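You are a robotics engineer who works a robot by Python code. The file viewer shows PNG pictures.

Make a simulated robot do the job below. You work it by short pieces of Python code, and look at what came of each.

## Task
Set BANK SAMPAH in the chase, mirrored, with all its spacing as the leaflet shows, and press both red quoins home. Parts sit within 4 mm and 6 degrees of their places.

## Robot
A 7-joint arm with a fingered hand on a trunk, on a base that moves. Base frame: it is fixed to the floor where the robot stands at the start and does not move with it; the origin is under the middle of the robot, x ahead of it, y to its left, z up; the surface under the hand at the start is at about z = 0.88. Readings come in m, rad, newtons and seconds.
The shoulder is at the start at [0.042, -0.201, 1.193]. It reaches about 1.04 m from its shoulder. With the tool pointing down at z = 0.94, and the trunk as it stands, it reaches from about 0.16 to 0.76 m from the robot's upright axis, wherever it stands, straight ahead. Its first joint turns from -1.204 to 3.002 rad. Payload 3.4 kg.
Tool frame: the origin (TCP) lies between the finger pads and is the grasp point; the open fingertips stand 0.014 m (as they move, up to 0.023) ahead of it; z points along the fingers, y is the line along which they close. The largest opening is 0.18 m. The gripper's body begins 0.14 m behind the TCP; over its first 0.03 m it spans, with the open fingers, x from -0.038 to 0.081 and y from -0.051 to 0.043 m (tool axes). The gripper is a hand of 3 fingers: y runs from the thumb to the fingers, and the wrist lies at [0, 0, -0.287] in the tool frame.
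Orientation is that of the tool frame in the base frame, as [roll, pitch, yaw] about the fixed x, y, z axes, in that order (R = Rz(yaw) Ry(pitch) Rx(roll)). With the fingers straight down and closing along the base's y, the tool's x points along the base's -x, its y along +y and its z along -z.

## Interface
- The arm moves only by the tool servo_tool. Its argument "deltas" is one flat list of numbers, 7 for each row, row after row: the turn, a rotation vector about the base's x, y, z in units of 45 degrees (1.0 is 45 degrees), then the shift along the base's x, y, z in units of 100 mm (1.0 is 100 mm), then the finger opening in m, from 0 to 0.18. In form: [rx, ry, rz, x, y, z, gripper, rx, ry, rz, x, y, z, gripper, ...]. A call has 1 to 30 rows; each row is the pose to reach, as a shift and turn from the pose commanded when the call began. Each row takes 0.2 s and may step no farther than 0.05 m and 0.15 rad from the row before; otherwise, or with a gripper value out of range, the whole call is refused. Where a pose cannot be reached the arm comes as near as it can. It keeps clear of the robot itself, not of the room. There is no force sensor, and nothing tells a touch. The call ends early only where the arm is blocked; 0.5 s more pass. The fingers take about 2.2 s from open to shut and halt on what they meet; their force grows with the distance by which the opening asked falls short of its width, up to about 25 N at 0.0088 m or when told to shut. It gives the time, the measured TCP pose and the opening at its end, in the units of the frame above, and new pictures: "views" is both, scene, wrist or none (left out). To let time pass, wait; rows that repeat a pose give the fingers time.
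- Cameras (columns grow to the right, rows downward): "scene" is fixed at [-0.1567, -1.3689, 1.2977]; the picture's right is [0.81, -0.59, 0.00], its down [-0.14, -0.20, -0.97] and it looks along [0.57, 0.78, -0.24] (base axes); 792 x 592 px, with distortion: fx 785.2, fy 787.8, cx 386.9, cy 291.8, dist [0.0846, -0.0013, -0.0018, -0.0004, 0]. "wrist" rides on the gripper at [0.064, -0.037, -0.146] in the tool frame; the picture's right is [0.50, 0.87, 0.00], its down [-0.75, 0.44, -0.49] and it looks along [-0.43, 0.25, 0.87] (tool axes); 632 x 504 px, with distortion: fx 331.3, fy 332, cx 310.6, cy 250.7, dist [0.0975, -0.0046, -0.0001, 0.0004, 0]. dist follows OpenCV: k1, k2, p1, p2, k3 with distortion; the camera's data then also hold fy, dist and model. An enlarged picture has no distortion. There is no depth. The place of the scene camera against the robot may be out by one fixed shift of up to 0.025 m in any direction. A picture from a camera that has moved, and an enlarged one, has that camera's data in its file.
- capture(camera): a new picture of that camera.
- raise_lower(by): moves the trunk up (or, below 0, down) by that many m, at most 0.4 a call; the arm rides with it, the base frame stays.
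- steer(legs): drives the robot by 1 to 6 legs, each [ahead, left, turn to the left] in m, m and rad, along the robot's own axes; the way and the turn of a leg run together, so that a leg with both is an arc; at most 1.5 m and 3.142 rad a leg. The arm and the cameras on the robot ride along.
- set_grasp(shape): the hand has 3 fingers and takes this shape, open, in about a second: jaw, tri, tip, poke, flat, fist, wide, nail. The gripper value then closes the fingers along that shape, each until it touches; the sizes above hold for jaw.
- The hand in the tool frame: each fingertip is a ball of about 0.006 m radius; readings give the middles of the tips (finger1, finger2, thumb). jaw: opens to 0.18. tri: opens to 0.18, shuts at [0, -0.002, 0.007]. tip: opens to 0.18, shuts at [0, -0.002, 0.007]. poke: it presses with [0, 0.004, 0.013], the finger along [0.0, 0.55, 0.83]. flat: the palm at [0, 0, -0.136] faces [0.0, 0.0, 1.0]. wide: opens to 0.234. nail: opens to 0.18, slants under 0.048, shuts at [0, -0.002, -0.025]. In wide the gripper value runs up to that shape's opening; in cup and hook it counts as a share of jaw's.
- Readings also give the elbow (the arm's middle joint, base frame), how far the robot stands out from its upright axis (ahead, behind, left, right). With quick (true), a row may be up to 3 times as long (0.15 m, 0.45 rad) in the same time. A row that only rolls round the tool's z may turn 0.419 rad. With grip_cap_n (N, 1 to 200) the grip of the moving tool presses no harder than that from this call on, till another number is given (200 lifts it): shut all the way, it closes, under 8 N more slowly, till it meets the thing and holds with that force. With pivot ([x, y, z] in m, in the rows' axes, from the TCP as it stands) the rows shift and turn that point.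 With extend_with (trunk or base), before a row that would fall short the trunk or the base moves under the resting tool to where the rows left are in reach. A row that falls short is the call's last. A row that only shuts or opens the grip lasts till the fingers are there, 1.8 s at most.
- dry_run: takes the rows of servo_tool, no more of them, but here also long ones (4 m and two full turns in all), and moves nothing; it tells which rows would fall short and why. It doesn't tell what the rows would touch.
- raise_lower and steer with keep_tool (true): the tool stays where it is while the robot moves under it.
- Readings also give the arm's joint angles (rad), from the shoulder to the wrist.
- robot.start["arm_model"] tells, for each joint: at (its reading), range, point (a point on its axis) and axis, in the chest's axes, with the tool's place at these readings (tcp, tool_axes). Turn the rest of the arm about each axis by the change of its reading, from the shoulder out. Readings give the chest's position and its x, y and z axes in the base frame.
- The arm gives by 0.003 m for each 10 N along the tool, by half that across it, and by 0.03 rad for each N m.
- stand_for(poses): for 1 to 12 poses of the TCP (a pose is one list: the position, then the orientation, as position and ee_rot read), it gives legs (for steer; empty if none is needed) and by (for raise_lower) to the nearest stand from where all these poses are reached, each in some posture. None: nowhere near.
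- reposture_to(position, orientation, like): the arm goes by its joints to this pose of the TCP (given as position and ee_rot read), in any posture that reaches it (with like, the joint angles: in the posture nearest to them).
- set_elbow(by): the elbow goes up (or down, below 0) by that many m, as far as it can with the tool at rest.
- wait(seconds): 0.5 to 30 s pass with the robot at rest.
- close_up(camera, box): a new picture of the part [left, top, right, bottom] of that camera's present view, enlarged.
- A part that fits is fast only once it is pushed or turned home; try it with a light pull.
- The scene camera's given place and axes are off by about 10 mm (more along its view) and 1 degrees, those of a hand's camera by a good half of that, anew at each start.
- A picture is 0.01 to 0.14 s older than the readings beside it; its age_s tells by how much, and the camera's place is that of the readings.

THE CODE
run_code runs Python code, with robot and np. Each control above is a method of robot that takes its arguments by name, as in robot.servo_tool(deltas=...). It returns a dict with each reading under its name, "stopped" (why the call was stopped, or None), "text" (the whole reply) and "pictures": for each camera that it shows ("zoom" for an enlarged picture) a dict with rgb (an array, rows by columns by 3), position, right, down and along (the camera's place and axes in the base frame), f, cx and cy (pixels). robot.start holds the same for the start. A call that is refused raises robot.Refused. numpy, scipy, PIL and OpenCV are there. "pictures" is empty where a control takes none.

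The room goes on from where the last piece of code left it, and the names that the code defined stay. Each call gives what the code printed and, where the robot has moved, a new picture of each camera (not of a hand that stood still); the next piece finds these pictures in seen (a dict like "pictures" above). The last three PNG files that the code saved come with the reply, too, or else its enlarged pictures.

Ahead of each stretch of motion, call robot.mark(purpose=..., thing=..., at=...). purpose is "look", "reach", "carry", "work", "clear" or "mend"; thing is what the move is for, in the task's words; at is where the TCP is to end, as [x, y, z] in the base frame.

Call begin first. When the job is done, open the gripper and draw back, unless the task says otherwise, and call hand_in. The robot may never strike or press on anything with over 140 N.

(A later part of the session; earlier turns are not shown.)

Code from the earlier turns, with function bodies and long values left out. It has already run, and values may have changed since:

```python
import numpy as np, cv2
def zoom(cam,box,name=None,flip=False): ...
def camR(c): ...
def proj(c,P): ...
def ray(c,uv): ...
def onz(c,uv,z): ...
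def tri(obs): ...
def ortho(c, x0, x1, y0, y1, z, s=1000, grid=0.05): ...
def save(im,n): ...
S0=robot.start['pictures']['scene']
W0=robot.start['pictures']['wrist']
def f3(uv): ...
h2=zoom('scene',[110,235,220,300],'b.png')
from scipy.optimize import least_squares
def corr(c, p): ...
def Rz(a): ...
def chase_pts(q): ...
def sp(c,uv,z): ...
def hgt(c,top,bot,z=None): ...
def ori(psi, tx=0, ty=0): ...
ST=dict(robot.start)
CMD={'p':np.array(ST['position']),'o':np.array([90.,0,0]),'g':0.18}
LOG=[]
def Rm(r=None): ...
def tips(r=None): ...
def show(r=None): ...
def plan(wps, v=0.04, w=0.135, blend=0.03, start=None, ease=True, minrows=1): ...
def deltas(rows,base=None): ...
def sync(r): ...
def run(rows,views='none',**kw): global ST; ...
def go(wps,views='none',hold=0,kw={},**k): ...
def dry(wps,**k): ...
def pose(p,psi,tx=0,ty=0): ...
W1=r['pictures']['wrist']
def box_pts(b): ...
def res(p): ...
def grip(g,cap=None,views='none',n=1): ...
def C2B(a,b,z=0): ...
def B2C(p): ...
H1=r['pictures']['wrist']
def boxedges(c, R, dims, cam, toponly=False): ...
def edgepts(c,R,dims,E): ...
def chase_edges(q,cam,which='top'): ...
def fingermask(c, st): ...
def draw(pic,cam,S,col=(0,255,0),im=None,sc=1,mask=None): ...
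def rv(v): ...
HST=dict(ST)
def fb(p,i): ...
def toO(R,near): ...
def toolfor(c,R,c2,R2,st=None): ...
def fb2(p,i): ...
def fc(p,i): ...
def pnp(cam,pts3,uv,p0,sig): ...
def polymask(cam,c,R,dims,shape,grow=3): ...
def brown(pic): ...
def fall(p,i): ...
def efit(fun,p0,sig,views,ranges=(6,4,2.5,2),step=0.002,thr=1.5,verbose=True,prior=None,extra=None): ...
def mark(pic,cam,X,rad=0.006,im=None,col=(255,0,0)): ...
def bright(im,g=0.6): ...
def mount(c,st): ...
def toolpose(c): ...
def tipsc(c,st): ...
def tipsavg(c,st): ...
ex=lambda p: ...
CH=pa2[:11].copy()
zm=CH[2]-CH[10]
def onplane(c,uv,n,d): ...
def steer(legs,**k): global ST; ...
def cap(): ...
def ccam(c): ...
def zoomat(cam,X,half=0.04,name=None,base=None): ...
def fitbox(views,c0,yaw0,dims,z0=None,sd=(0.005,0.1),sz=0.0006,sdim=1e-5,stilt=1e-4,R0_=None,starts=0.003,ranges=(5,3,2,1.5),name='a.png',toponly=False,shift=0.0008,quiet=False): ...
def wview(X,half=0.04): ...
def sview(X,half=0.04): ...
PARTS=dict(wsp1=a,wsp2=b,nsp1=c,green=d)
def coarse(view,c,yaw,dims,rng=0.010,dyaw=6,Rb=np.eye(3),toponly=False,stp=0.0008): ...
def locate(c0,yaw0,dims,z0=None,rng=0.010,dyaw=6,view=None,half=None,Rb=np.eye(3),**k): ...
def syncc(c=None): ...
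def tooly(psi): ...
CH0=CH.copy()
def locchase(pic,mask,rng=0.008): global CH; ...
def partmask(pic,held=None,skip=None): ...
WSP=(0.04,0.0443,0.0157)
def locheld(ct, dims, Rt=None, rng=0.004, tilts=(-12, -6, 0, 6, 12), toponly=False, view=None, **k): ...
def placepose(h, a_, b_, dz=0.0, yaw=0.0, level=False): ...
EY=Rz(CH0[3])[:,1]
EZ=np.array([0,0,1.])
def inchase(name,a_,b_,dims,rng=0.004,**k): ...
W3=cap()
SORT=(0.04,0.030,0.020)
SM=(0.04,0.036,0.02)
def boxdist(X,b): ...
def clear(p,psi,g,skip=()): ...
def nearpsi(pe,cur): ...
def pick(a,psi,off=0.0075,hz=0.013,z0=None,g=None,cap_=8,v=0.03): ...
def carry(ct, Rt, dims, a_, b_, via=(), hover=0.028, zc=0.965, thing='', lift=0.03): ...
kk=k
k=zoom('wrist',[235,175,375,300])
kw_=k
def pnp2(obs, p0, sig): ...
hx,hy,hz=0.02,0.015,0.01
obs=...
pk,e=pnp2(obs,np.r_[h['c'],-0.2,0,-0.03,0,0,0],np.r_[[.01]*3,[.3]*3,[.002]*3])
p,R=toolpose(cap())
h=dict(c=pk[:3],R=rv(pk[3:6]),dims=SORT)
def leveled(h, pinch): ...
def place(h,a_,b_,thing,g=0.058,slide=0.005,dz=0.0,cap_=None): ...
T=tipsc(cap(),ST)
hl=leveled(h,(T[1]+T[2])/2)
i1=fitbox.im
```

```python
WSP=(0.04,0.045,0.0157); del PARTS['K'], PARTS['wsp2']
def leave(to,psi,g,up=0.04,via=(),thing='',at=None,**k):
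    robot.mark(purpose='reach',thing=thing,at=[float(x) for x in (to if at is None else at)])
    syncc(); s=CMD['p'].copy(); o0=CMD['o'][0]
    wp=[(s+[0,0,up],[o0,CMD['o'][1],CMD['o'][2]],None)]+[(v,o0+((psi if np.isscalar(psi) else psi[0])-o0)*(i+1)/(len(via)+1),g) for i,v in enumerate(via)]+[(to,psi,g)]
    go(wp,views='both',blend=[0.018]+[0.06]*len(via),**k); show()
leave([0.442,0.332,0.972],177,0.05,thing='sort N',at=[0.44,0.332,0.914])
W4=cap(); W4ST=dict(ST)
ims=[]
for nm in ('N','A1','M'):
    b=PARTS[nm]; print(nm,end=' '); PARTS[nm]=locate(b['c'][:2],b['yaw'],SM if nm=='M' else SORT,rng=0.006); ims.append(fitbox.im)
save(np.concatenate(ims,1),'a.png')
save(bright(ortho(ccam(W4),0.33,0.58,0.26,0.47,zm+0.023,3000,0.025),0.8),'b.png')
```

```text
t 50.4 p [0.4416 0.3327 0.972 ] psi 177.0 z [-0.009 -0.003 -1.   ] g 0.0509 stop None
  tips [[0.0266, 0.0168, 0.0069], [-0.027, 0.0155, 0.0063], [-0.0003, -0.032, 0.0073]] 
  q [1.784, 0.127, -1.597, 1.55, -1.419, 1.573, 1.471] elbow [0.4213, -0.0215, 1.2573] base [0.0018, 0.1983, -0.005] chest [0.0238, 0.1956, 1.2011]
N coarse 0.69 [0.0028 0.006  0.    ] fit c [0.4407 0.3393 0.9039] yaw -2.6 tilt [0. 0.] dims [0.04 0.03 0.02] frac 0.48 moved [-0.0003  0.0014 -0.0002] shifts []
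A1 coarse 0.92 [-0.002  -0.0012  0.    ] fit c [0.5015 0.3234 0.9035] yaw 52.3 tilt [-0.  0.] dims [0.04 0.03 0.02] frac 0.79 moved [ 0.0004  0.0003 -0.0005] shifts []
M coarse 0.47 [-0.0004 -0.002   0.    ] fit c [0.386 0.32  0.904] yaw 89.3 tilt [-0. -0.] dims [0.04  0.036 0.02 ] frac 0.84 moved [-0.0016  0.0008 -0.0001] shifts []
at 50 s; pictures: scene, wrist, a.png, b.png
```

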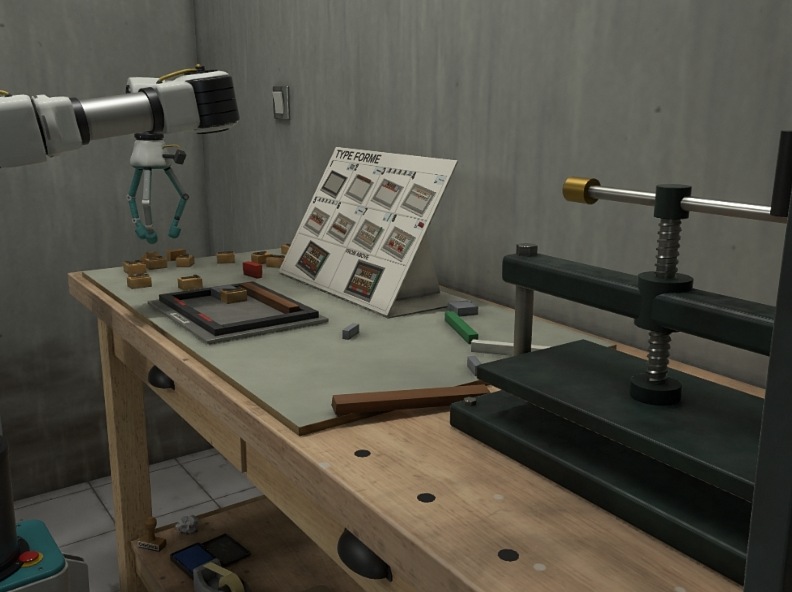

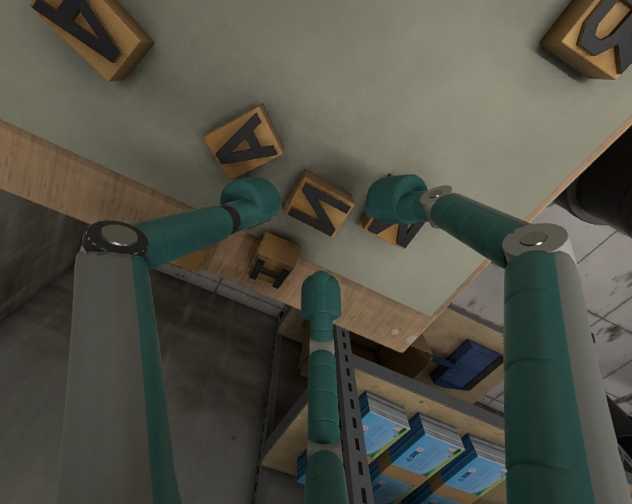

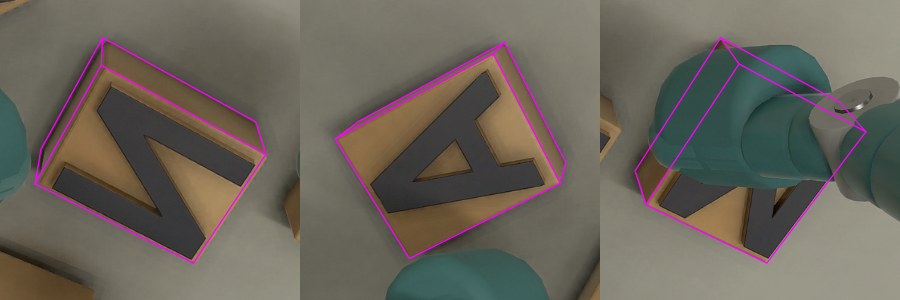

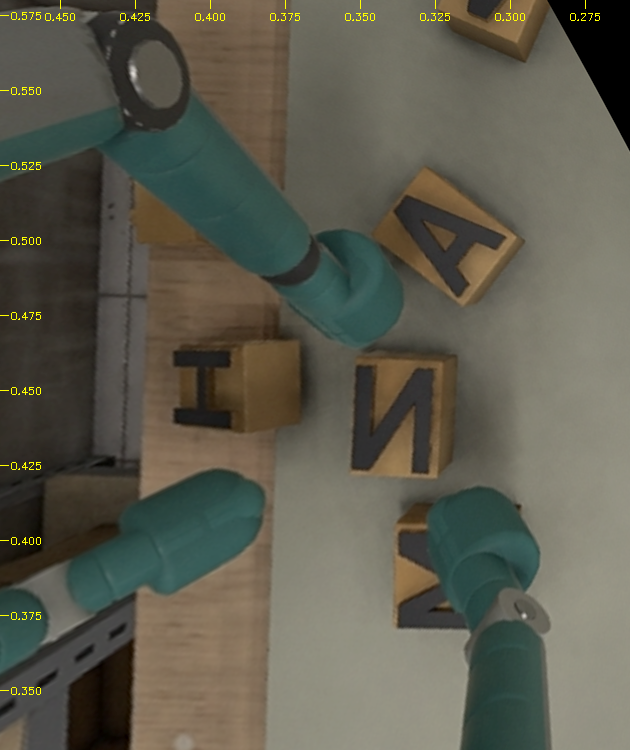

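```python
a=PARTS['N']; pe=np.degrees(a['yaw'])+90; psi=nearpsi(pe,177); clear(a['c']-0.014*tooly(pe),pe,0.056)
ct,Rt=pick(a,psi,off=0.014,hz=0.013,g=0.056,cap_=3.5,v=0.02)
h=locheld(ct,SORT,Rt,tilts=(0,)); print(ct)
```

```text
tip [0.47  0.341] [('N', np.float64(2.7)), ('A1', np.float64(13.8))]
  tip [0.411 0.344] [('M', np.float64(1.4)), ('N', np.float64(2.7))]
  tip [0.439 0.291] [('N', np.float64(26.3)), ('M', np.float64(29.1))]
t 53.7 p [0.4391 0.3283 0.9137] psi 207.8 z [-0.002  0.007 -1.   ] g 0.0396 stop None
  tips [[0.0153, 0.0092, 0.0068], [-0.0265, 0.0148, 0.0079], [0.0002, -0.0295, 0.008]] 
  q [1.691, 0.148, -1.632, 1.593, -1.518, 1.51, 0.955] elbow [0.42, -0.0287, 1.221] base [0.0018, 0.1984, -0.005] chest [0.0238, 0.1955, 1.2011]
held coarse 0.73 frac 0.62 in tool [-0.0112 -0.0056  0.0115] euler(base) [-0.2 -0.  -2.1]
[-0.0121 -0.007   0.0102]
at 54 s; pictures: scene, wrist, a.png
```

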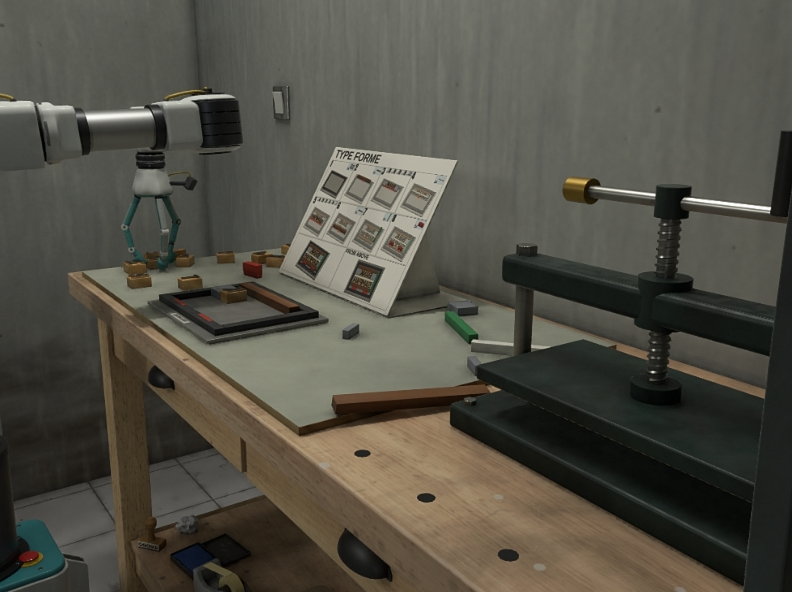

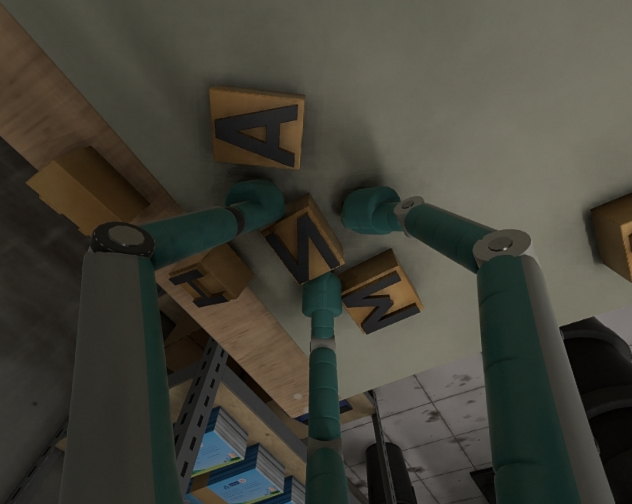

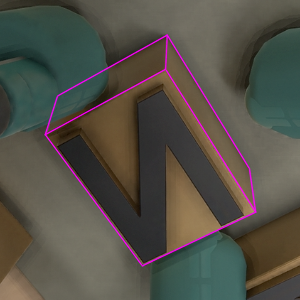

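```python
W5=cap(); W5ST=dict(ST)
kH=zoom('wrist',[155,230,270,322]); kS2=zoom('wrist',[15,130,165,250])
save(np.concatenate([bright(kH['rgb'],0.6),bright(kS2['rgb'],0.6)],1),'b.png')
carry(h['ct'],Rt,SORT,-0.0575,-0.0905,thing='sort N')
h=locheld(h['ct'],SORT,Rt,tilts=(-12,-6,0,6,12)); i1=fitbox.im
pic=cap(); locchase(pic,partmask(pic,h))
k=zoomat('scene',h['c'],0.04)
save(np.concatenate([cv2.resize(bright(k['rgb'],0.7),(404,300)),i1],1),'a.png')
```

```text
t 57.0 p [ 0.4407 -0.0985  0.9481] psi 208.3 z [ 0.004  0.001 -1.   ] g 0.0002 stop None
  tips [[0.0029, 0.0027, 0.0077], [-0.0055, 0.0029, 0.0082], [0.0009, -0.0059, 0.0069]] 
  q [1.826, 1.232, -1.656, 1.972, -1.492, 1.625, 0.243] elbow [0.1963, -0.3569, 1.2168] base [0.0017, 0.1984, -0.005] chest [0.026, 0.1914, 1.1925]
held coarse 0.33 frac 0.24 in tool [-0.0095 -0.0013  0.0115] euler(base) [  5.3  -0.3 -10. ]
chase off [-0.0012  0.0006  0.0005] yaw 0.05 frac 0.80 sd [0.0003 0.0003 0.0002]
at 57 s; pictures: scene, wrist, b.png, a.png
```

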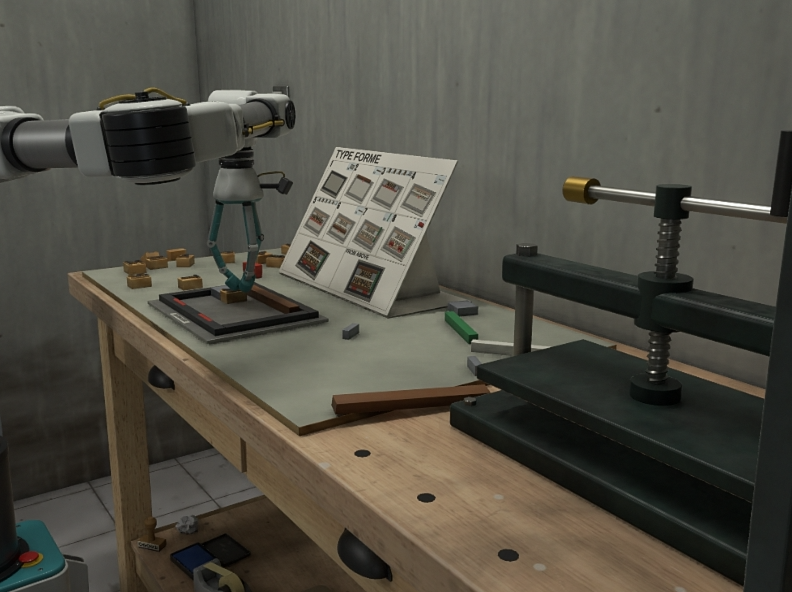

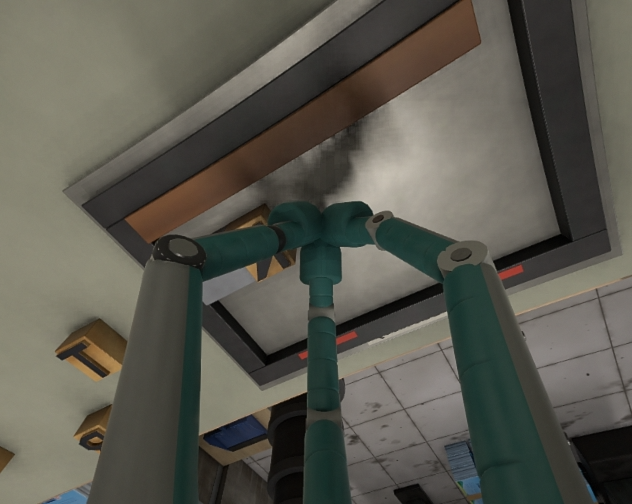

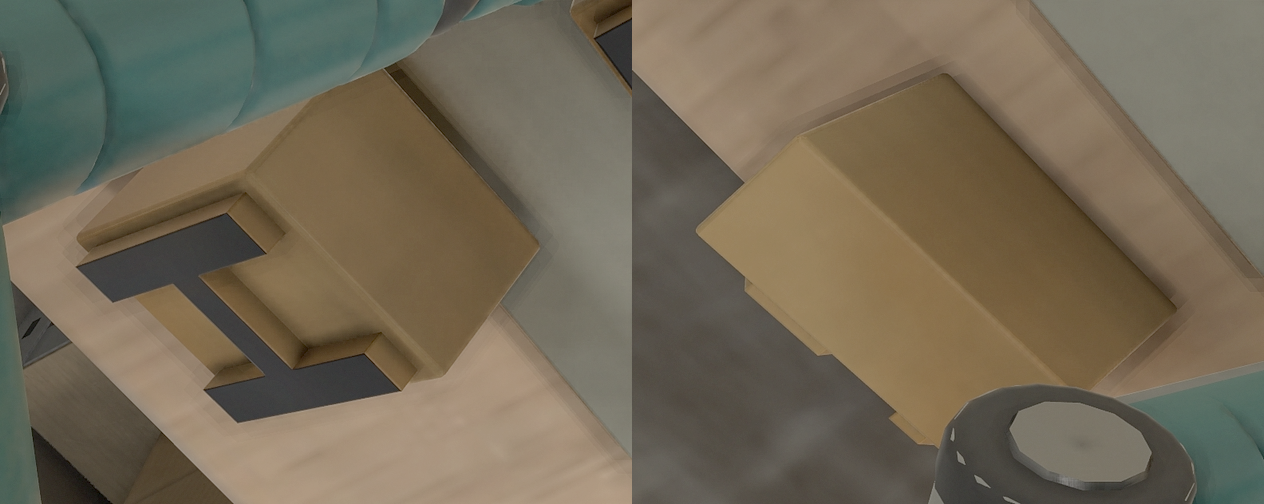

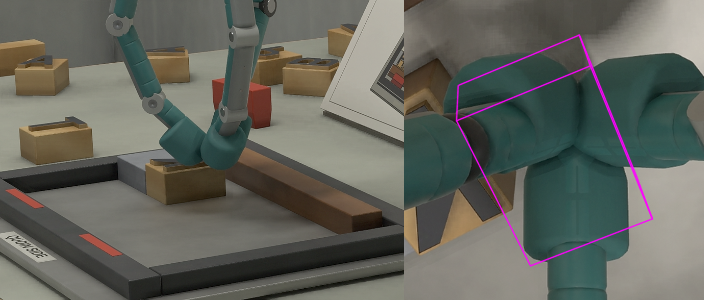

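```python
h2b=zoom('scene',[110,235,220,300]); save(np.r_[bright(h2['rgb'],0.7)[100:470],bright(h2b['rgb'],0.7)[100:470]],'a.png')
for l in LOG[-4:]: print(l['time_s'],l['position'],l['grip_width'],l['fingertips'],l['stopped'])
print(LOG[-2]['text'])
```

```text
50.4 [0.4416, 0.3327, 0.972] 0.0509 [[0.0266, 0.0168, 0.0069], [-0.027, 0.0155, 0.0063], [-0.0003, -0.032, 0.0073]] None
52.4 [0.4391, 0.3284, 0.9137] 0.055 [[0.0304, 0.0167, 0.007], [-0.0283, 0.0173, 0.0072], [0.0, -0.034, 0.0068]] None
53.7 [0.4391, 0.3283, 0.9137] 0.0396 [[0.0153, 0.0092, 0.0068], [-0.0265, 0.0148, 0.0079], [0.0002, -0.0295, 0.008]] None
57.0 [0.4407, -0.0985, 0.9481] 0.0002 [[0.0029, 0.0027, 0.0077], [-0.0055, 0.0029, 0.0082], [0.0009, -0.0059, 0.0069]] None
time_s: 53.7
position: [0.4391, 0.3283, 0.9137]
ee_rot: [-3.14, 0.007, -1.086]
grip_width: 0.0396
shape: jaw
fingertips: [[0.0153, 0.0092, 0.0068], [-0.0265, 0.0148, 0.0079], [0.0002, -0.0295, 0.008]]
joint angles: [1.691, 0.148, -1.632, 1.593, -1.518, 1.51, 0.955]
elbow: [0.42, -0.0287, 1.221]
joints allow a turn about the tool's z of: [2.094, -3.84]
trunk travel left (down, up): [-0.307, 0.235]
robot x, y, heading: [0.0018, 0.1984, -0.005]
stands out: [0.548, 0.262, 0.258, 0.288]
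chest position: [0.0238, 0.1955, 1.2011]
chest axes: [[0.9977, -0.0031, -0.0684], [0.0032, 1.0, 0.0018], [0.0684, -0.002, 0.9977]]
at 57 s; pictures: a.png
```

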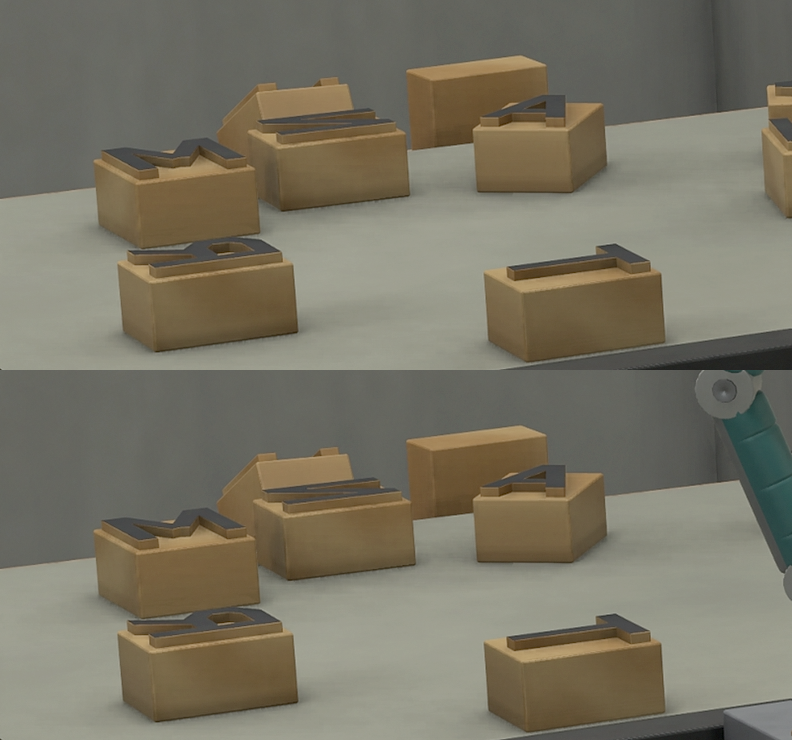

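```python
a=PARTS['N']
robot.mark(purpose='mend',thing='sort N',at=[0.44,0.326,0.914])
syncc()
go([(CMD['p']+[0,0.02,0.02],None,0.015),([0.441,0.325,0.962],207.5,0.056)],views='both',blend=0.02); show()
ims=[]
for nm in ('N','M'):
    b=PARTS[nm]; print(nm,end=' '); PARTS[nm]=locate(b['c'][:2],b['yaw'],SM if nm=='M' else SORT,rng=0.006); ims.append(fitbox.im)
save(np.concatenate(ims,1),'a.png')
a=PARTS['N']; pe=np.degrees(a['yaw'])+90; clear(a['c']-0.014*tooly(pe),pe,0.058)
```

```text
t 60.5 p [0.442  0.3258 0.9608] psi 207.3 z [-0.002  0.006 -1.   ] g 0.055 stop None
  tips [[0.0283, 0.0169, 0.0084], [-0.0291, 0.017, 0.0076], [0.0, -0.0342, 0.0073]] 
  q [1.824, 0.154, -1.625, 1.592, -1.395, 1.538, 0.953] elbow [0.4213, -0.0316, 1.2534] base [0.0018, 0.1983, -0.005] chest [0.0275, 0.1974, 1.1889]
N coarse 0.76 [ 0.0012 -0.0004  0.    ] fit c [0.4416 0.3396 0.9036] yaw -2.3 tilt [ 0. -0.] dims [0.04 0.03 0.02] frac 0.71 moved [-0.0004  0.0007 -0.0005] shifts []
M coarse 0.87 [0.0004 0.0004 0.    ] fit c [0.3861 0.3201 0.9037] yaw 89.3 tilt [-0.  0.] dims [0.04  0.036 0.02 ] frac 0.81 moved [-0.0003 -0.0003 -0.0004] shifts []
  tip [0.472 0.342] [('N', np.float64(3.6)), ('A1', np.float64(12.9))]
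  tip [0.411 0.344] [('M', np.float64(1.7)), ('N', np.float64(3.6))]
  tip [0.44  0.291] [('N', np.float64(27.3)), ('M', np.float64(30.2))]
at 61 s; pictures: scene, wrist, a.png
```

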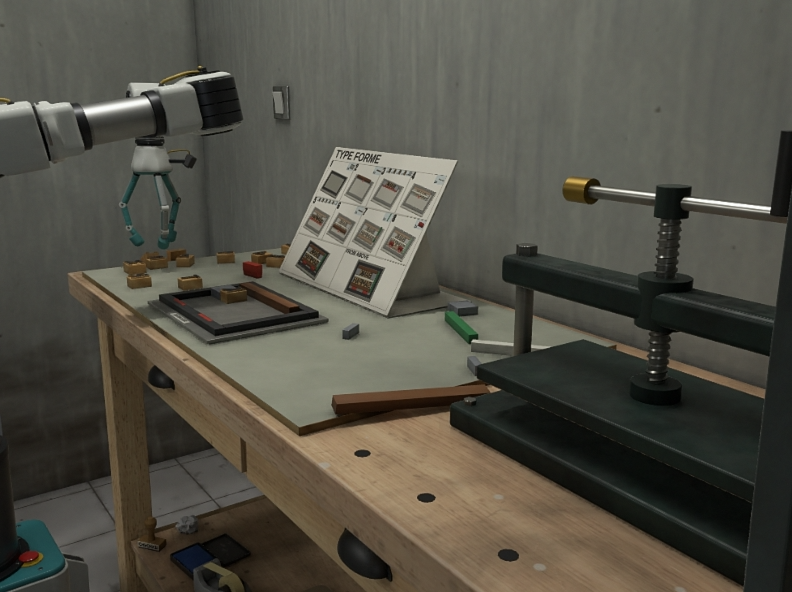

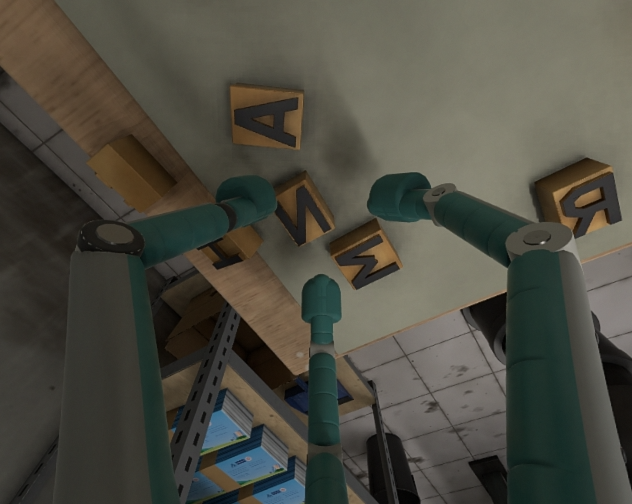

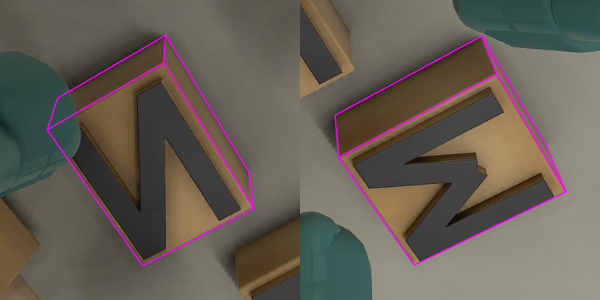

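```python
def radii(st=None):
    T=np.array((st or ST)['fingertips']); return np.linalg.norm(T[:,:2],axis=1)
def wait(t):
    global ST
    ST=robot.wait(seconds=t); LOG.append(ST); return ST
psi=nearpsi(pe,207)
ct,Rt=pick(a,psi,off=0.013,hz=0.0115,g=0.057,cap_=5,v=0.02)
print(radii())
for i in range(2):
    wait(0.6); print(ST['time_s'],ST['grip_width'],radii(),ST['fingertips'])
h=locheld(ct,SORT,Rt,tilts=(-6,0,6)); print(ct)
```

```text
t 63.1 p [0.4402 0.3268 0.9134] psi 207.8 z [-0.003 -0.006 -1.   ] g 0.0376 stop None
  tips [[0.0135, 0.0068, 0.0068], [-0.0254, 0.0144, 0.007], [0.0005, -0.03, 0.0082]] 
  q [1.763, 0.14, -1.676, 1.597, -1.459, 1.487, 0.958] elbow [0.4249, -0.0273, 1.23] base [0.0018, 0.1984, -0.005] chest [0.0275, 0.1974, 1.1889]
[0.0151 0.0292 0.03  ]
63.7 0.033 [0.0052 0.0292 0.0286] [[0.0041, 0.0032, 0.0063], [-0.0254, 0.0144, 0.007], [0.0002, -0.0286, 0.0079]]
64.3 0.0335 [0.0044 0.029  0.0282] [[0.0029, 0.0033, 0.0059], [-0.0248, 0.0151, 0.0068], [0.0002, -0.0282, 0.0067]]
held coarse 0.57 frac 0.76 in tool [-0.0149 -0.0076  0.0097] euler(base) [-3.4  0.1 -0.8]
[-0.0113 -0.0065  0.0087]
at 64 s; pictures: scene, wrist, a.png
```

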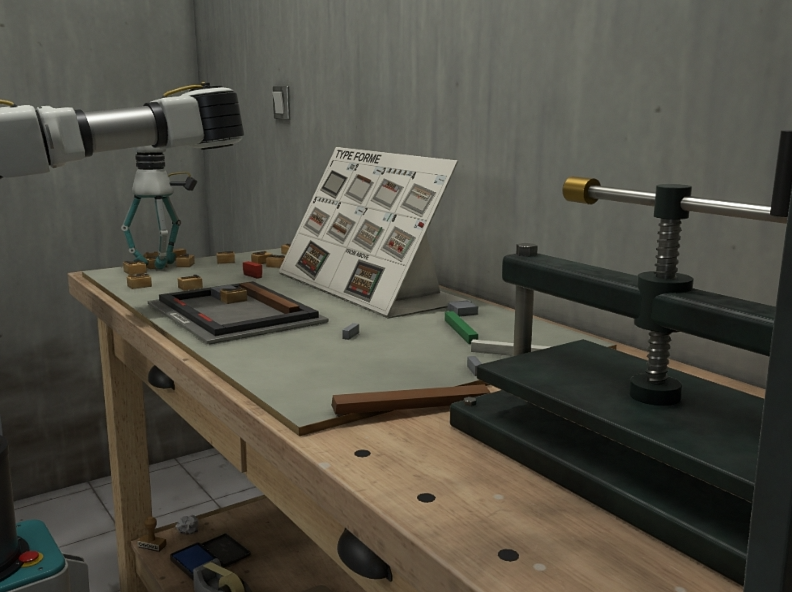

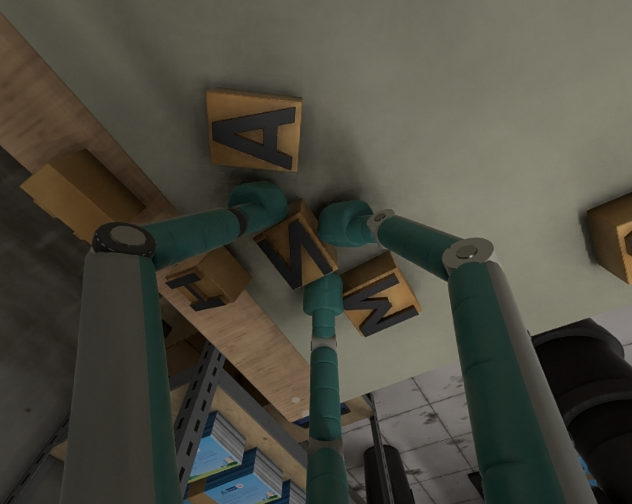

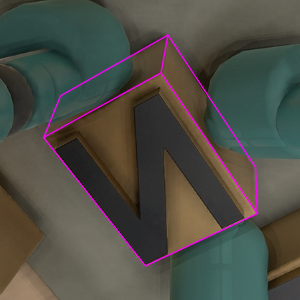

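```python
robot.mark(purpose='carry',thing='sort N',at=[0.441,-0.10,0.92])
syncc()
go([(CMD['p']+[0,0,0.035],None,None)],v=0.012); print(ST['grip_width'],radii(),ST['fingertips'])
if ST['grip_width']>0.025:
    carry(h['ct'],Rt,SORT,-0.0575,-0.0905,thing='sort N')
    h=locheld(h['ct'],SORT,Rt,tilts=(-12,-6,0,6,12)); i1=fitbox.im
    pic=cap(); locchase(pic,partmask(pic,h))
    k=zoomat('scene',h['c'],0.04)
    save(np.concatenate([cv2.resize(bright(k['rgb'],0.7),(404,300)),i1],1),'a.png')
```

```text
0.0327 [0.0044 0.029  0.0269] [[0.0029, 0.0033, 0.0059], [-0.0248, 0.0151, 0.0068], [0.0007, -0.0269, 0.0074]]
t 69.4 p [ 0.4411 -0.1023  0.9478] psi 207.7 z [ 0.     0.003 -1.   ] g 0.0327 stop None
  tips [[0.0029, 0.0033, 0.0059], [-0.0248, 0.0151, 0.0068], [0.0007, -0.0269, 0.0074]] 
  q [1.775, 1.239, -1.613, 1.963, -1.504, 1.632, 0.237] elbow [0.1942, -0.3555, 1.2152] base [0.0018, 0.1984, -0.005] chest [0.025, 0.1918, 1.1956]
held coarse 0.55 frac 0.72 in tool [-0.0156 -0.0076  0.0102] euler(base) [-0.8 -1.1 -2.3]
chase off [-0.001  -0.0003 -0.0005] yaw 0.12 frac 0.79 sd [0.0003 0.0003 0.0002]
at 69 s; pictures: scene, wrist, a.png
```

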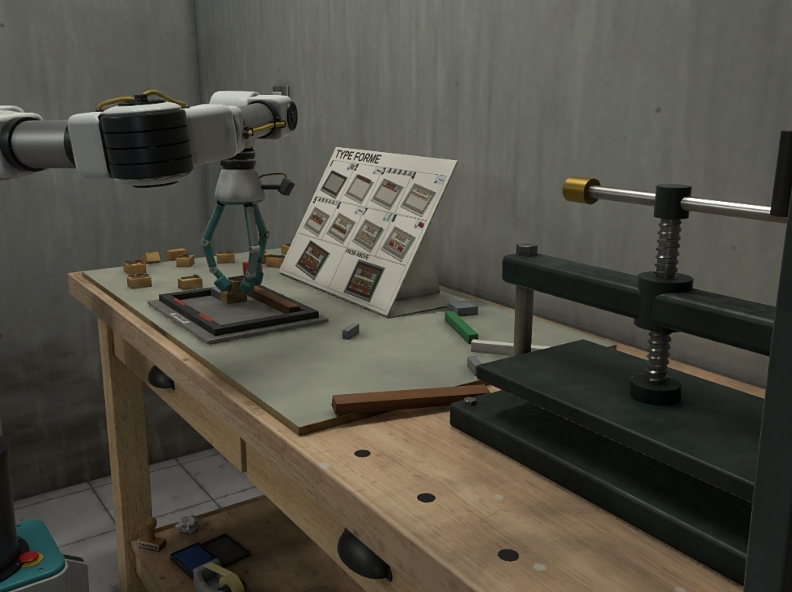

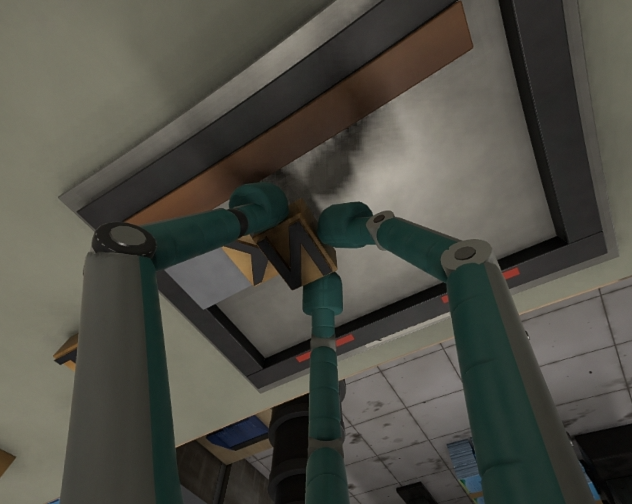

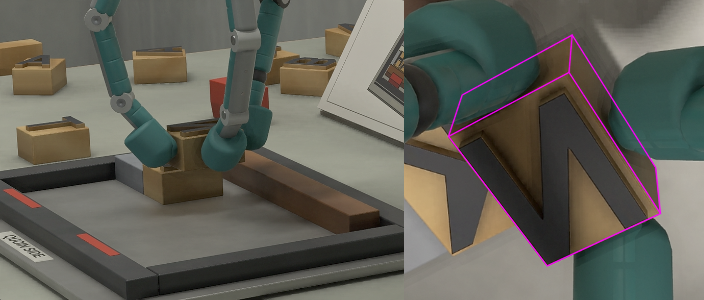

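```python
place(h,-0.0575,-0.0895,'sort N')
inchase('N',-0.0575,-0.0903,SORT); i1=fitbox.im
del PARTS['N']
def approach(nm,thing,dims=SORT,off=0.016,g=0.062,z=0.965,psi=None,via=()):
    a=PARTS[nm]; pe=np.degrees(a['yaw'])+90
    if psi is None: psi=nearpsi(pe,CMD['o'][0])
    p=a['c']-off*tooly(pe); at=np.r_[p[:2],a['c'][2]+0.0087]; p[2]=z
    clear(p,pe,g)
    leave(p,psi,g,thing=thing,at=at,via=via)
    PARTS[nm]=locate(a['c'][:2],a['yaw'],dims,rng=0.006)
    return PARTS[nm],nearpsi(np.degrees(PARTS[nm]['yaw'])+90,psi)
a,psi=approach('A1','sort A')
save(np.concatenate([i1,fitbox.im],1),'a.png')
```

```text
t 70.8 p [ 0.4427 -0.0999  0.922 ] psi 208.2 z [-0.001  0.003 -1.   ] g 0.0327 stop None
  tips [[0.0029, 0.0033, 0.0059], [-0.0234, 0.0157, 0.0071], [0.0005, -0.0285, 0.0066]] 
  q [1.73, 1.234, -1.627, 1.967, -1.538, 1.585, 0.237] elbow [0.1975, -0.3544, 1.2059] base [0.0018, 0.1984, -0.005] chest [0.0251, 0.1916, 1.1956]
t 72.6 p [ 0.4392 -0.0985  0.9236] psi 208.5 z [ 0.001  0.004 -1.   ] g 0.0616 stop None
  tips [[0.0306, 0.0175, 0.0071], [-0.0313, 0.0187, 0.0066], [-0.0002, -0.0364, 0.0066]] 
  q [1.73, 1.236, -1.625, 1.97, -1.532, 1.587, 0.236] elbow [0.1967, -0.3538, 1.2066] base [0.0017, 0.1984, -0.005] chest [0.0236, 0.1915, 1.1945]
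chase off [-0.0015 -0.0001  0.    ] yaw 0.21 frac 0.78 sd [0.0003 0.0003 0.0002]
N a -56.0 b -90.3 yaw -0.5  | head -36.0 left -75.3 right -105.3 frac 0.69
  tip [0.519 0.35 ] [('A1', np.float64(5.3)), ('A2', np.float64(59.6))]
  tip [0.48 0.3 ] [('A1', np.float64(5.3)), ('M', np.float64(69.4))]
  tip [0.543 0.291] [('A2', np.float64(20.2)), ('A1', np.float64(31.3))]
t 75.8 p [0.5204 0.3133 0.9634] psi 262.2 z [ 0.008 -0.001 -1.   ] g 0.0608 stop None
  tips [[0.0321, 0.0182, 0.0085], [-0.0321, 0.0179, 0.0074], [-0.0002, -0.0364, 0.0066]] 
  q [1.782, 0.147, -1.6, 1.372, -1.447, 1.588, -0.213] elbow [0.4242, -0.0276, 1.2456] base [0.0018, 0.1984, -0.005] chest [0.0276, 0.1961, 1.1924]
coarse 0.82 [-0.0004 -0.002   0.    ] fit c [0.5011 0.3219 0.9035] yaw 51.7 tilt [ 0. -0.] dims [0.04 0.03 0.02] frac 0.74 moved [ 0.      0.0005 -0.0005] shifts []
at 76 s; pictures: scene, wrist, a.png
```

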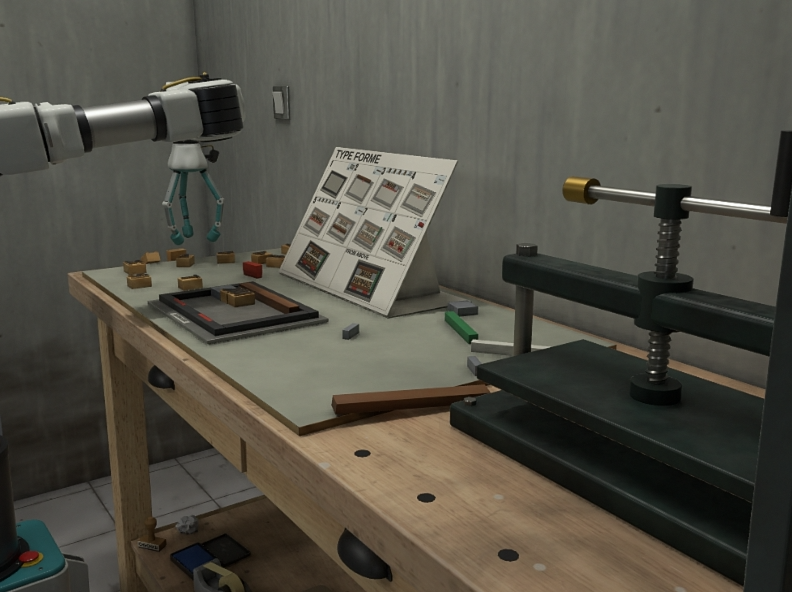

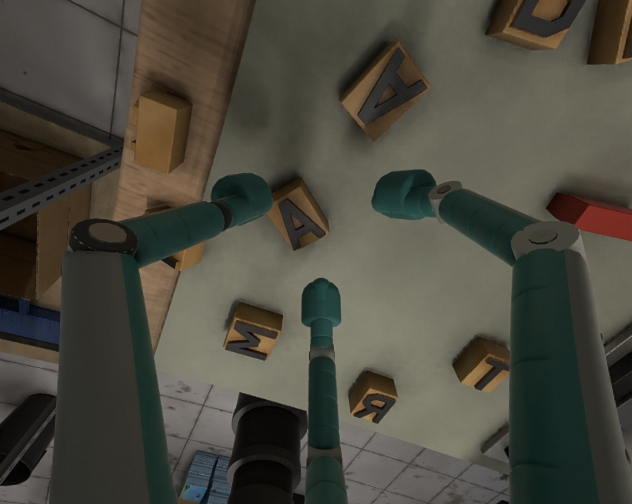

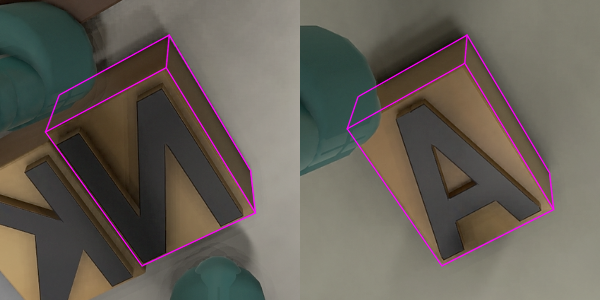

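```python
kS3=zoom('wrist',[105,75,235,180]); W6=cap(); W6ST=dict(ST)
def pinchw(st=None):
    T=np.array((st or ST)['fingertips']); j=np.argsort(radii(st))[1:]; return np.linalg.norm(T[j[0],:2]-T[j[1],:2])
def pick(a,psi,off=0.016,hz=0.0115,g=None,cap_=5,v=0.022,n=7):
    pe=np.degrees(a['yaw'])+90; p=a['c']-off*tooly(pe); p[2]=a['c'][2]-a['dims'][2]/2+hz+0.0072
    assert abs((psi-pe+60)%120-60)<1e-3
    syncc()
    go([(p+[0,0,0.026],psi,g),(p,psi,g)],v=v,blend=0.012)
    grip(0,cap_,'both',n=n); print('t',ST['time_s'],'width',ST['grip_width'],'radii',radii(),'pinch %.4f'%pinchw())
    R=ori(psi); return (a['c']-p)@R, R.T@a['R']
def carry(ct,Rt,dims,a_,b_,via=(),hover=0.028,zc=0.965,thing=''):
    Ro=ori(CMD['o'][0])@Rt; y=np.degrees(np.arctan2(Ro[1,0],Ro[0,0])); d=(np.degrees(CH0[3])-y+180)%360-180
    psi=CMD['o'][0]+d
    if psi<75: psi+=360
    if psi>385: psi-=360
    p=C2B(a_,b_,dims[2]/2)-ori(psi)@ct
    robot.mark(purpose='carry',thing=thing,at=[float(x) for x in p])
    syncc(); s=CMD['p'].copy(); o0=CMD['o'][0]
    first=plan([(s+[0,0,0.012],o0,None)],v=0.006,ease=False); st=dict(p=first[-1,:3],o=first[-1,3:6],g=first[-1,6])
    wp=[([s[0],s[1],zc],o0,None)]+[(v,o0+(psi-o0)*(i+1)/(len(via)+1),None) for i,v in enumerate(via)]+[(np.r_[p[:2]-0.004*EY[:2],max(zc-0.005,p[2]+hover+0.01)],psi,None),(p-0.004*EY+hover*EZ,psi,None)]
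    run(np.r_[first,plan(wp,blend=[0.02]+[0.06]*len(via)+[0.02],start=st)],'both'); print('t',ST['time_s'],'width',ST['grip_width'],'radii',radii(),'pinch %.4f'%pinchw(),'q',ST['joint angles'])
def look(ct,dims,Rt):
    h=locheld(ct,dims,Rt,tilts=(-12,-6,0,6,12)); i1=fitbox.im
    pic=cap(); locchase(pic,partmask(pic,h))
    k=zoomat('scene',h['c'],0.04)
    save(np.concatenate([cv2.resize(bright(k['rgb'],0.7),(404,300)),i1],1),'a.png'); return h
ct,Rt=pick(a,psi)
assert 0.044<pinchw()<0.0512
carry(ct,Rt,SORT,-0.058,-0.1203,thing='sort A')
h=look(ct,SORT,Rt)
```

```text
t 79.7 width 0.034 radii [0.0034 0.0272 0.0294] pinch 0.0496
t 83.7 width 0.0333 radii [0.0029 0.0272 0.0275] pinch 0.0478 q [1.765, 1.299, -1.6, 1.946, -1.515, 1.649, 0.159]
held coarse 0.50 frac 0.67 in tool [-0.0149 -0.0098  0.0092] euler(base) [-3.6 -1.5 -1.2]
chase off [-0.0023 -0.0001  0.    ] yaw 0.09 frac 0.73 sd [0.0003 0.0003 0.0002]
at 84 s; pictures: scene, wrist, a.png
```

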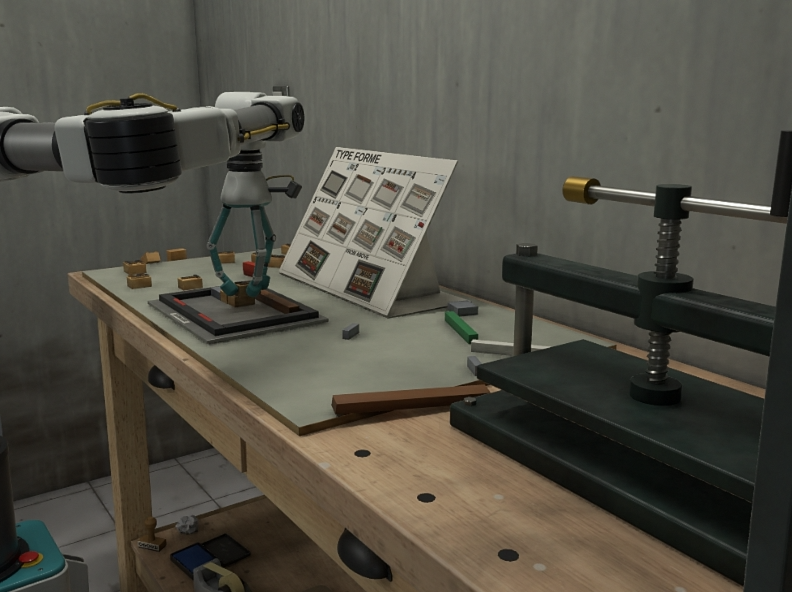

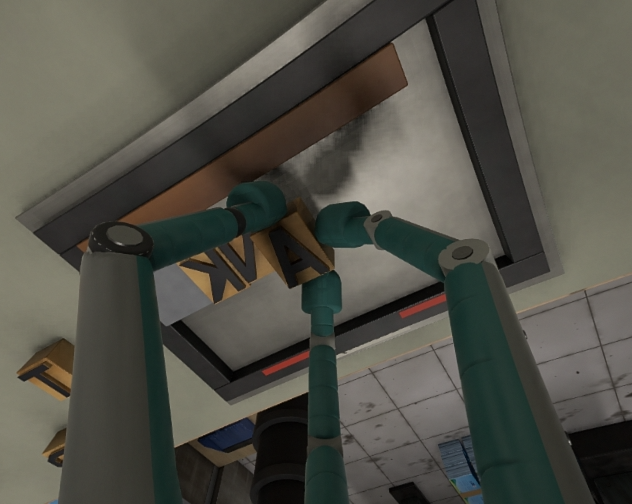

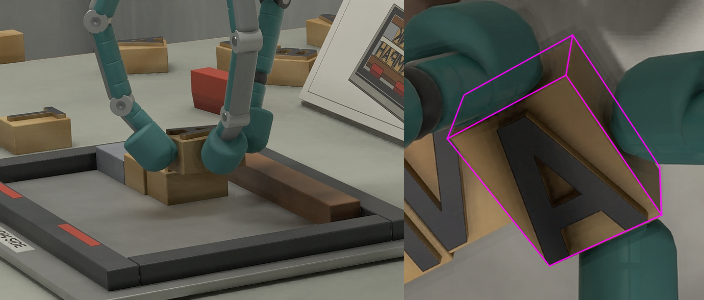

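```python
place(h,-0.058,-0.1195,'sort A',g=0.056)
inchase('A1',-0.058,-0.1203,SORT); del PARTS['A1']
# knuckle places in the tool frame, from the hand camera
for c,st,uv,ang in [(W1,LOG[0],(538,237),30),(W1,LOG[0],(443,190),30),(W0,robot.start,(598,232),30),(H1,HST,(478,252),30)]:
    p,R=toolpose(c); n=R@np.array([np.sin(np.radians(ang)),-np.cos(np.radians(ang)),0]); X=onplane(ccam(c),[uv],n,p@n+0.007)[0]; t=(X-p)@R; print(st['grip_width'],'r %.3f z %.3f'%(t[0]*.866+t[1]*.5,t[2]))
print(tri([(ccam(W3),(141,166)),(ccam(W0),(388,271)),(ccam(S0),(279,272))]))
print(tri([(ccam(S0),(458,160)),(ccam(S0),(458.01,160))])[0] if False else onplane(ccam(S0),[(458,160)],EY,np.array([0.612,-0.304,0.9])@EY))
```

```text
t 85.2 p [ 0.4381 -0.1306  0.9193] psi 207.4 z [ 0.     0.003 -1.   ] g 0.033 stop None
  tips [[0.0029, 0.0003, 0.0067], [-0.0229, 0.0146, 0.0069], [0.0002, -0.0282, 0.0064]] 
  q [1.717, 1.302, -1.614, 1.955, -1.546, 1.592, 0.169] elbow [0.1703, -0.3658, 1.2009] base [0.0018, 0.1984, -0.005] chest [0.0241, 0.1914, 1.1949]
t 87.0 p [ 0.435  -0.1298  0.9211] psi 207.5 z [-0.001  0.005 -1.   ] g 0.0591 stop None
  tips [[0.0303, 0.0172, 0.0074], [-0.0301, 0.0166, 0.0063], [0.0004, -0.0367, 0.0078]] 
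  q [1.719, 1.306, -1.614, 1.958, -1.543, 1.592, 0.169] elbow [0.1703, -0.3658, 1.2009] base [0.0017, 0.1984, -0.005] chest [0.0232, 0.1907, 1.1943]
chase off [-0.0015 -0.0019  0.0006] yaw 0.02 frac 0.69 sd [0.0003 0.0002 0.0002]
A1 a -58.6 b -120.4 yaw -0.6  | head -38.6 left -105.4 right -135.4 frac 0.71
0.0554 r 0.066 z -0.074
0.0554 r 0.058 z -0.026
0.1799 r 0.075 z -0.081
0.0218 r 0.053 z -0.071
(array([0.634 , 0.1265, 0.8962]), [np.float64(0.001089951767611944), np.float64(0.0011251428134037942), np.float64(0.0005935855763057377)])
[[ 0.7631 -0.3091  1.1606]]
at 87 s; pictures: scene, wrist, a.png
```

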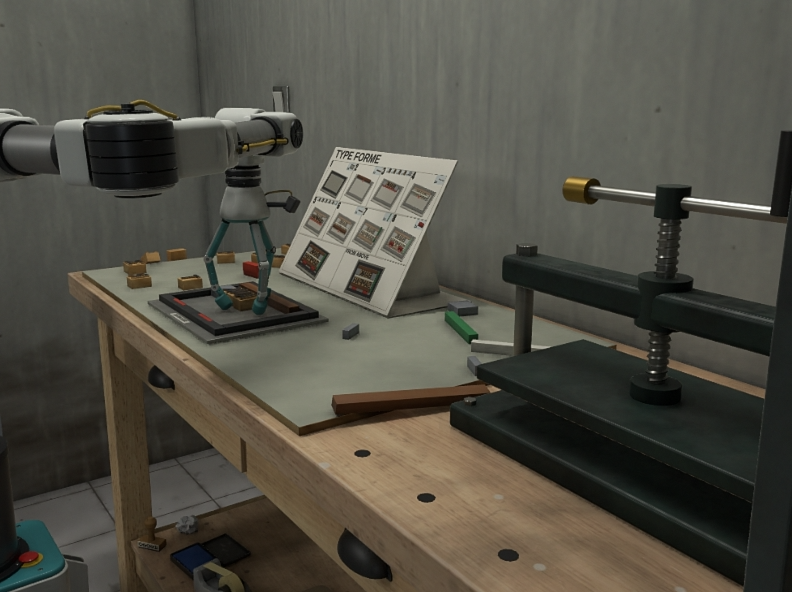

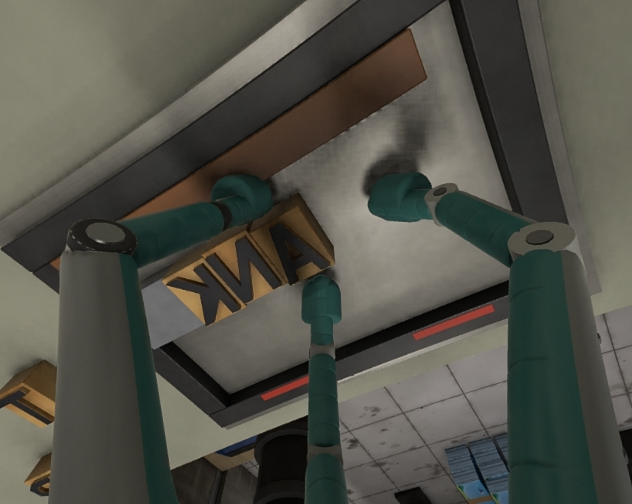

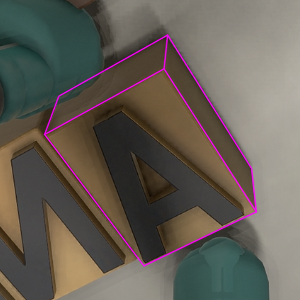

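```python
LB0=np.array([0.634,0.127,0.896]); LB1=np.array([0.615,-0.304,0.896]); LT1=np.array([0.7631,-0.3095,1.161]); 
def leafdist(X):
    u=LB1-LB0; v=LT1-LB1; v=v-u*(u@v)/(u@u); d=X-LB0
    s=np.clip(d@u/(u@u),0,1); t=np.clip(d@v/(v@v),0,1)
    return np.linalg.norm(d-s[...,None]*u-t[...,None]*v,axis=-1)-0.003
def handballs(p,o,g,faz=None):
    R=ori(*o); r=g/2+0.006; B=[]; k=(r-0.006)/0.09
    for ang in (30,150,270):
        u=np.array([np.cos(np.radians(ang)),np.sin(np.radians(ang)),0])
        ch=np.array([(r,0.007,0.007),(r+0.022*(1-k),-0.026,0.009),(0.056+0.033*k**0.7*0.8,-0.074,0.012),(0.036,-0.14,0.012)])
        for a_,b_ in zip(ch[:-1],ch[1:]):
            for t in np.linspace(0,1,5): q=a_+(b_-a_)*t; B.append((u*q[0]+[0,0,q[1]],q[2],'finger%d'%ang))
    for z,rad in((-0.15,0.045),(-0.175,0.042),(-0.2,0.035),(-0.235,0.036),(-0.287,0.052)): B.append((np.array([0,0,z]),rad,'body%.2f'%z))
    B.append((np.array([0.068,-0.04,-0.158]),0.024,'camera'))
    out=[(p+R@c,rad,n) for c,rad,n in B]
    if faz is not None:
        w=p+R@np.array([0,0,-0.287]); side=tooly(faz-90); fw=tooly(faz)
        out+=[(w+side*t,0.045,'wrist') for t in(0.03,0.065)]+[(w+side*0.03-fw*t,0.05,'forearm') for t in(0.05,0.1,0.2)]
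    return out
def leafclear(rows,faz=None):
    best=(9,)
    for r_ in rows:
        B=handballs(r_[:3],r_[3:6],r_[6],faz); d=leafdist(np.array([b[0] for b in B]))-np.array([b[1] for b in B]); j=d.argmin()
        if d[j]<best[0]: best=(round(d[j],4),B[j][2],r_[:4].round(3))
    print('leaflet clearance',best)
a=PARTS['B']; pe=np.degrees(a['yaw'])+90; p=a['c']-0.016*tooly(pe)
for psi in (pe+120,pe+240):
    leafclear(plan([(CMD['p']+[0,0,0.04],None,None),([0.53,0.17,0.97],(psi+208)/2,0.062),([p[0],p[1],0.965],psi,0.062),([p[0],p[1],0.913],psi,0.062)],blend=[0.018,0.06,0.001]),38)
a,psi=approach('B','sort B',psi=pe+240,via=[[0.53,0.17,0.97]])
k=zoomat('wrist',a['c'],0.035); save(np.concatenate([cv2.resize(bright(k['rgb'],0.7),(376,300)),fitbox.im],1),'a.png')
```

```text
leaflet clearance (np.float64(0.0218), 'finger270', array([  0.655,   0.186,   0.951, 156.556]))
leaflet clearance (np.float64(0.0165), 'finger30', array([  0.637,   0.184,   0.966, 271.575]))
  tip [0.689 0.172] [('B', np.float64(5.3)), ('P', np.float64(62.2))]
  tip [0.651 0.223] [('B', np.float64(5.3)), ('P', np.float64(7.1))]
  tip [0.625 0.164] [('B', np.float64(31.3)), ('Q1', np.float64(36.4))]
t 90.5 p [0.6589 0.1878 0.9642] psi 276.4 z [-0.002  0.002 -1.   ] g 0.0611 stop None
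  tips [[0.0323, 0.0184, 0.0074], [-0.0325, 0.0184, 0.0068], [0.0004, -0.0367, 0.0078]] 
  q [1.744, 0.269, -1.593, 1.021, -1.489, 1.627, -0.932] elbow [0.4194, -0.0743, 1.2332] base [0.0018, 0.1984, -0.005] chest [0.0277, 0.1956, 1.1934]
coarse 0.95 [-0.0028 -0.0004  0.    ] fit c [0.6646 0.1951 0.9037] yaw -53.5 tilt [ 0. -0.] dims [0.04 0.03 0.02] frac 0.73 moved [-0.0006 -0.0004 -0.0004] shifts []
at 91 s; pictures: scene, wrist, a.png
```

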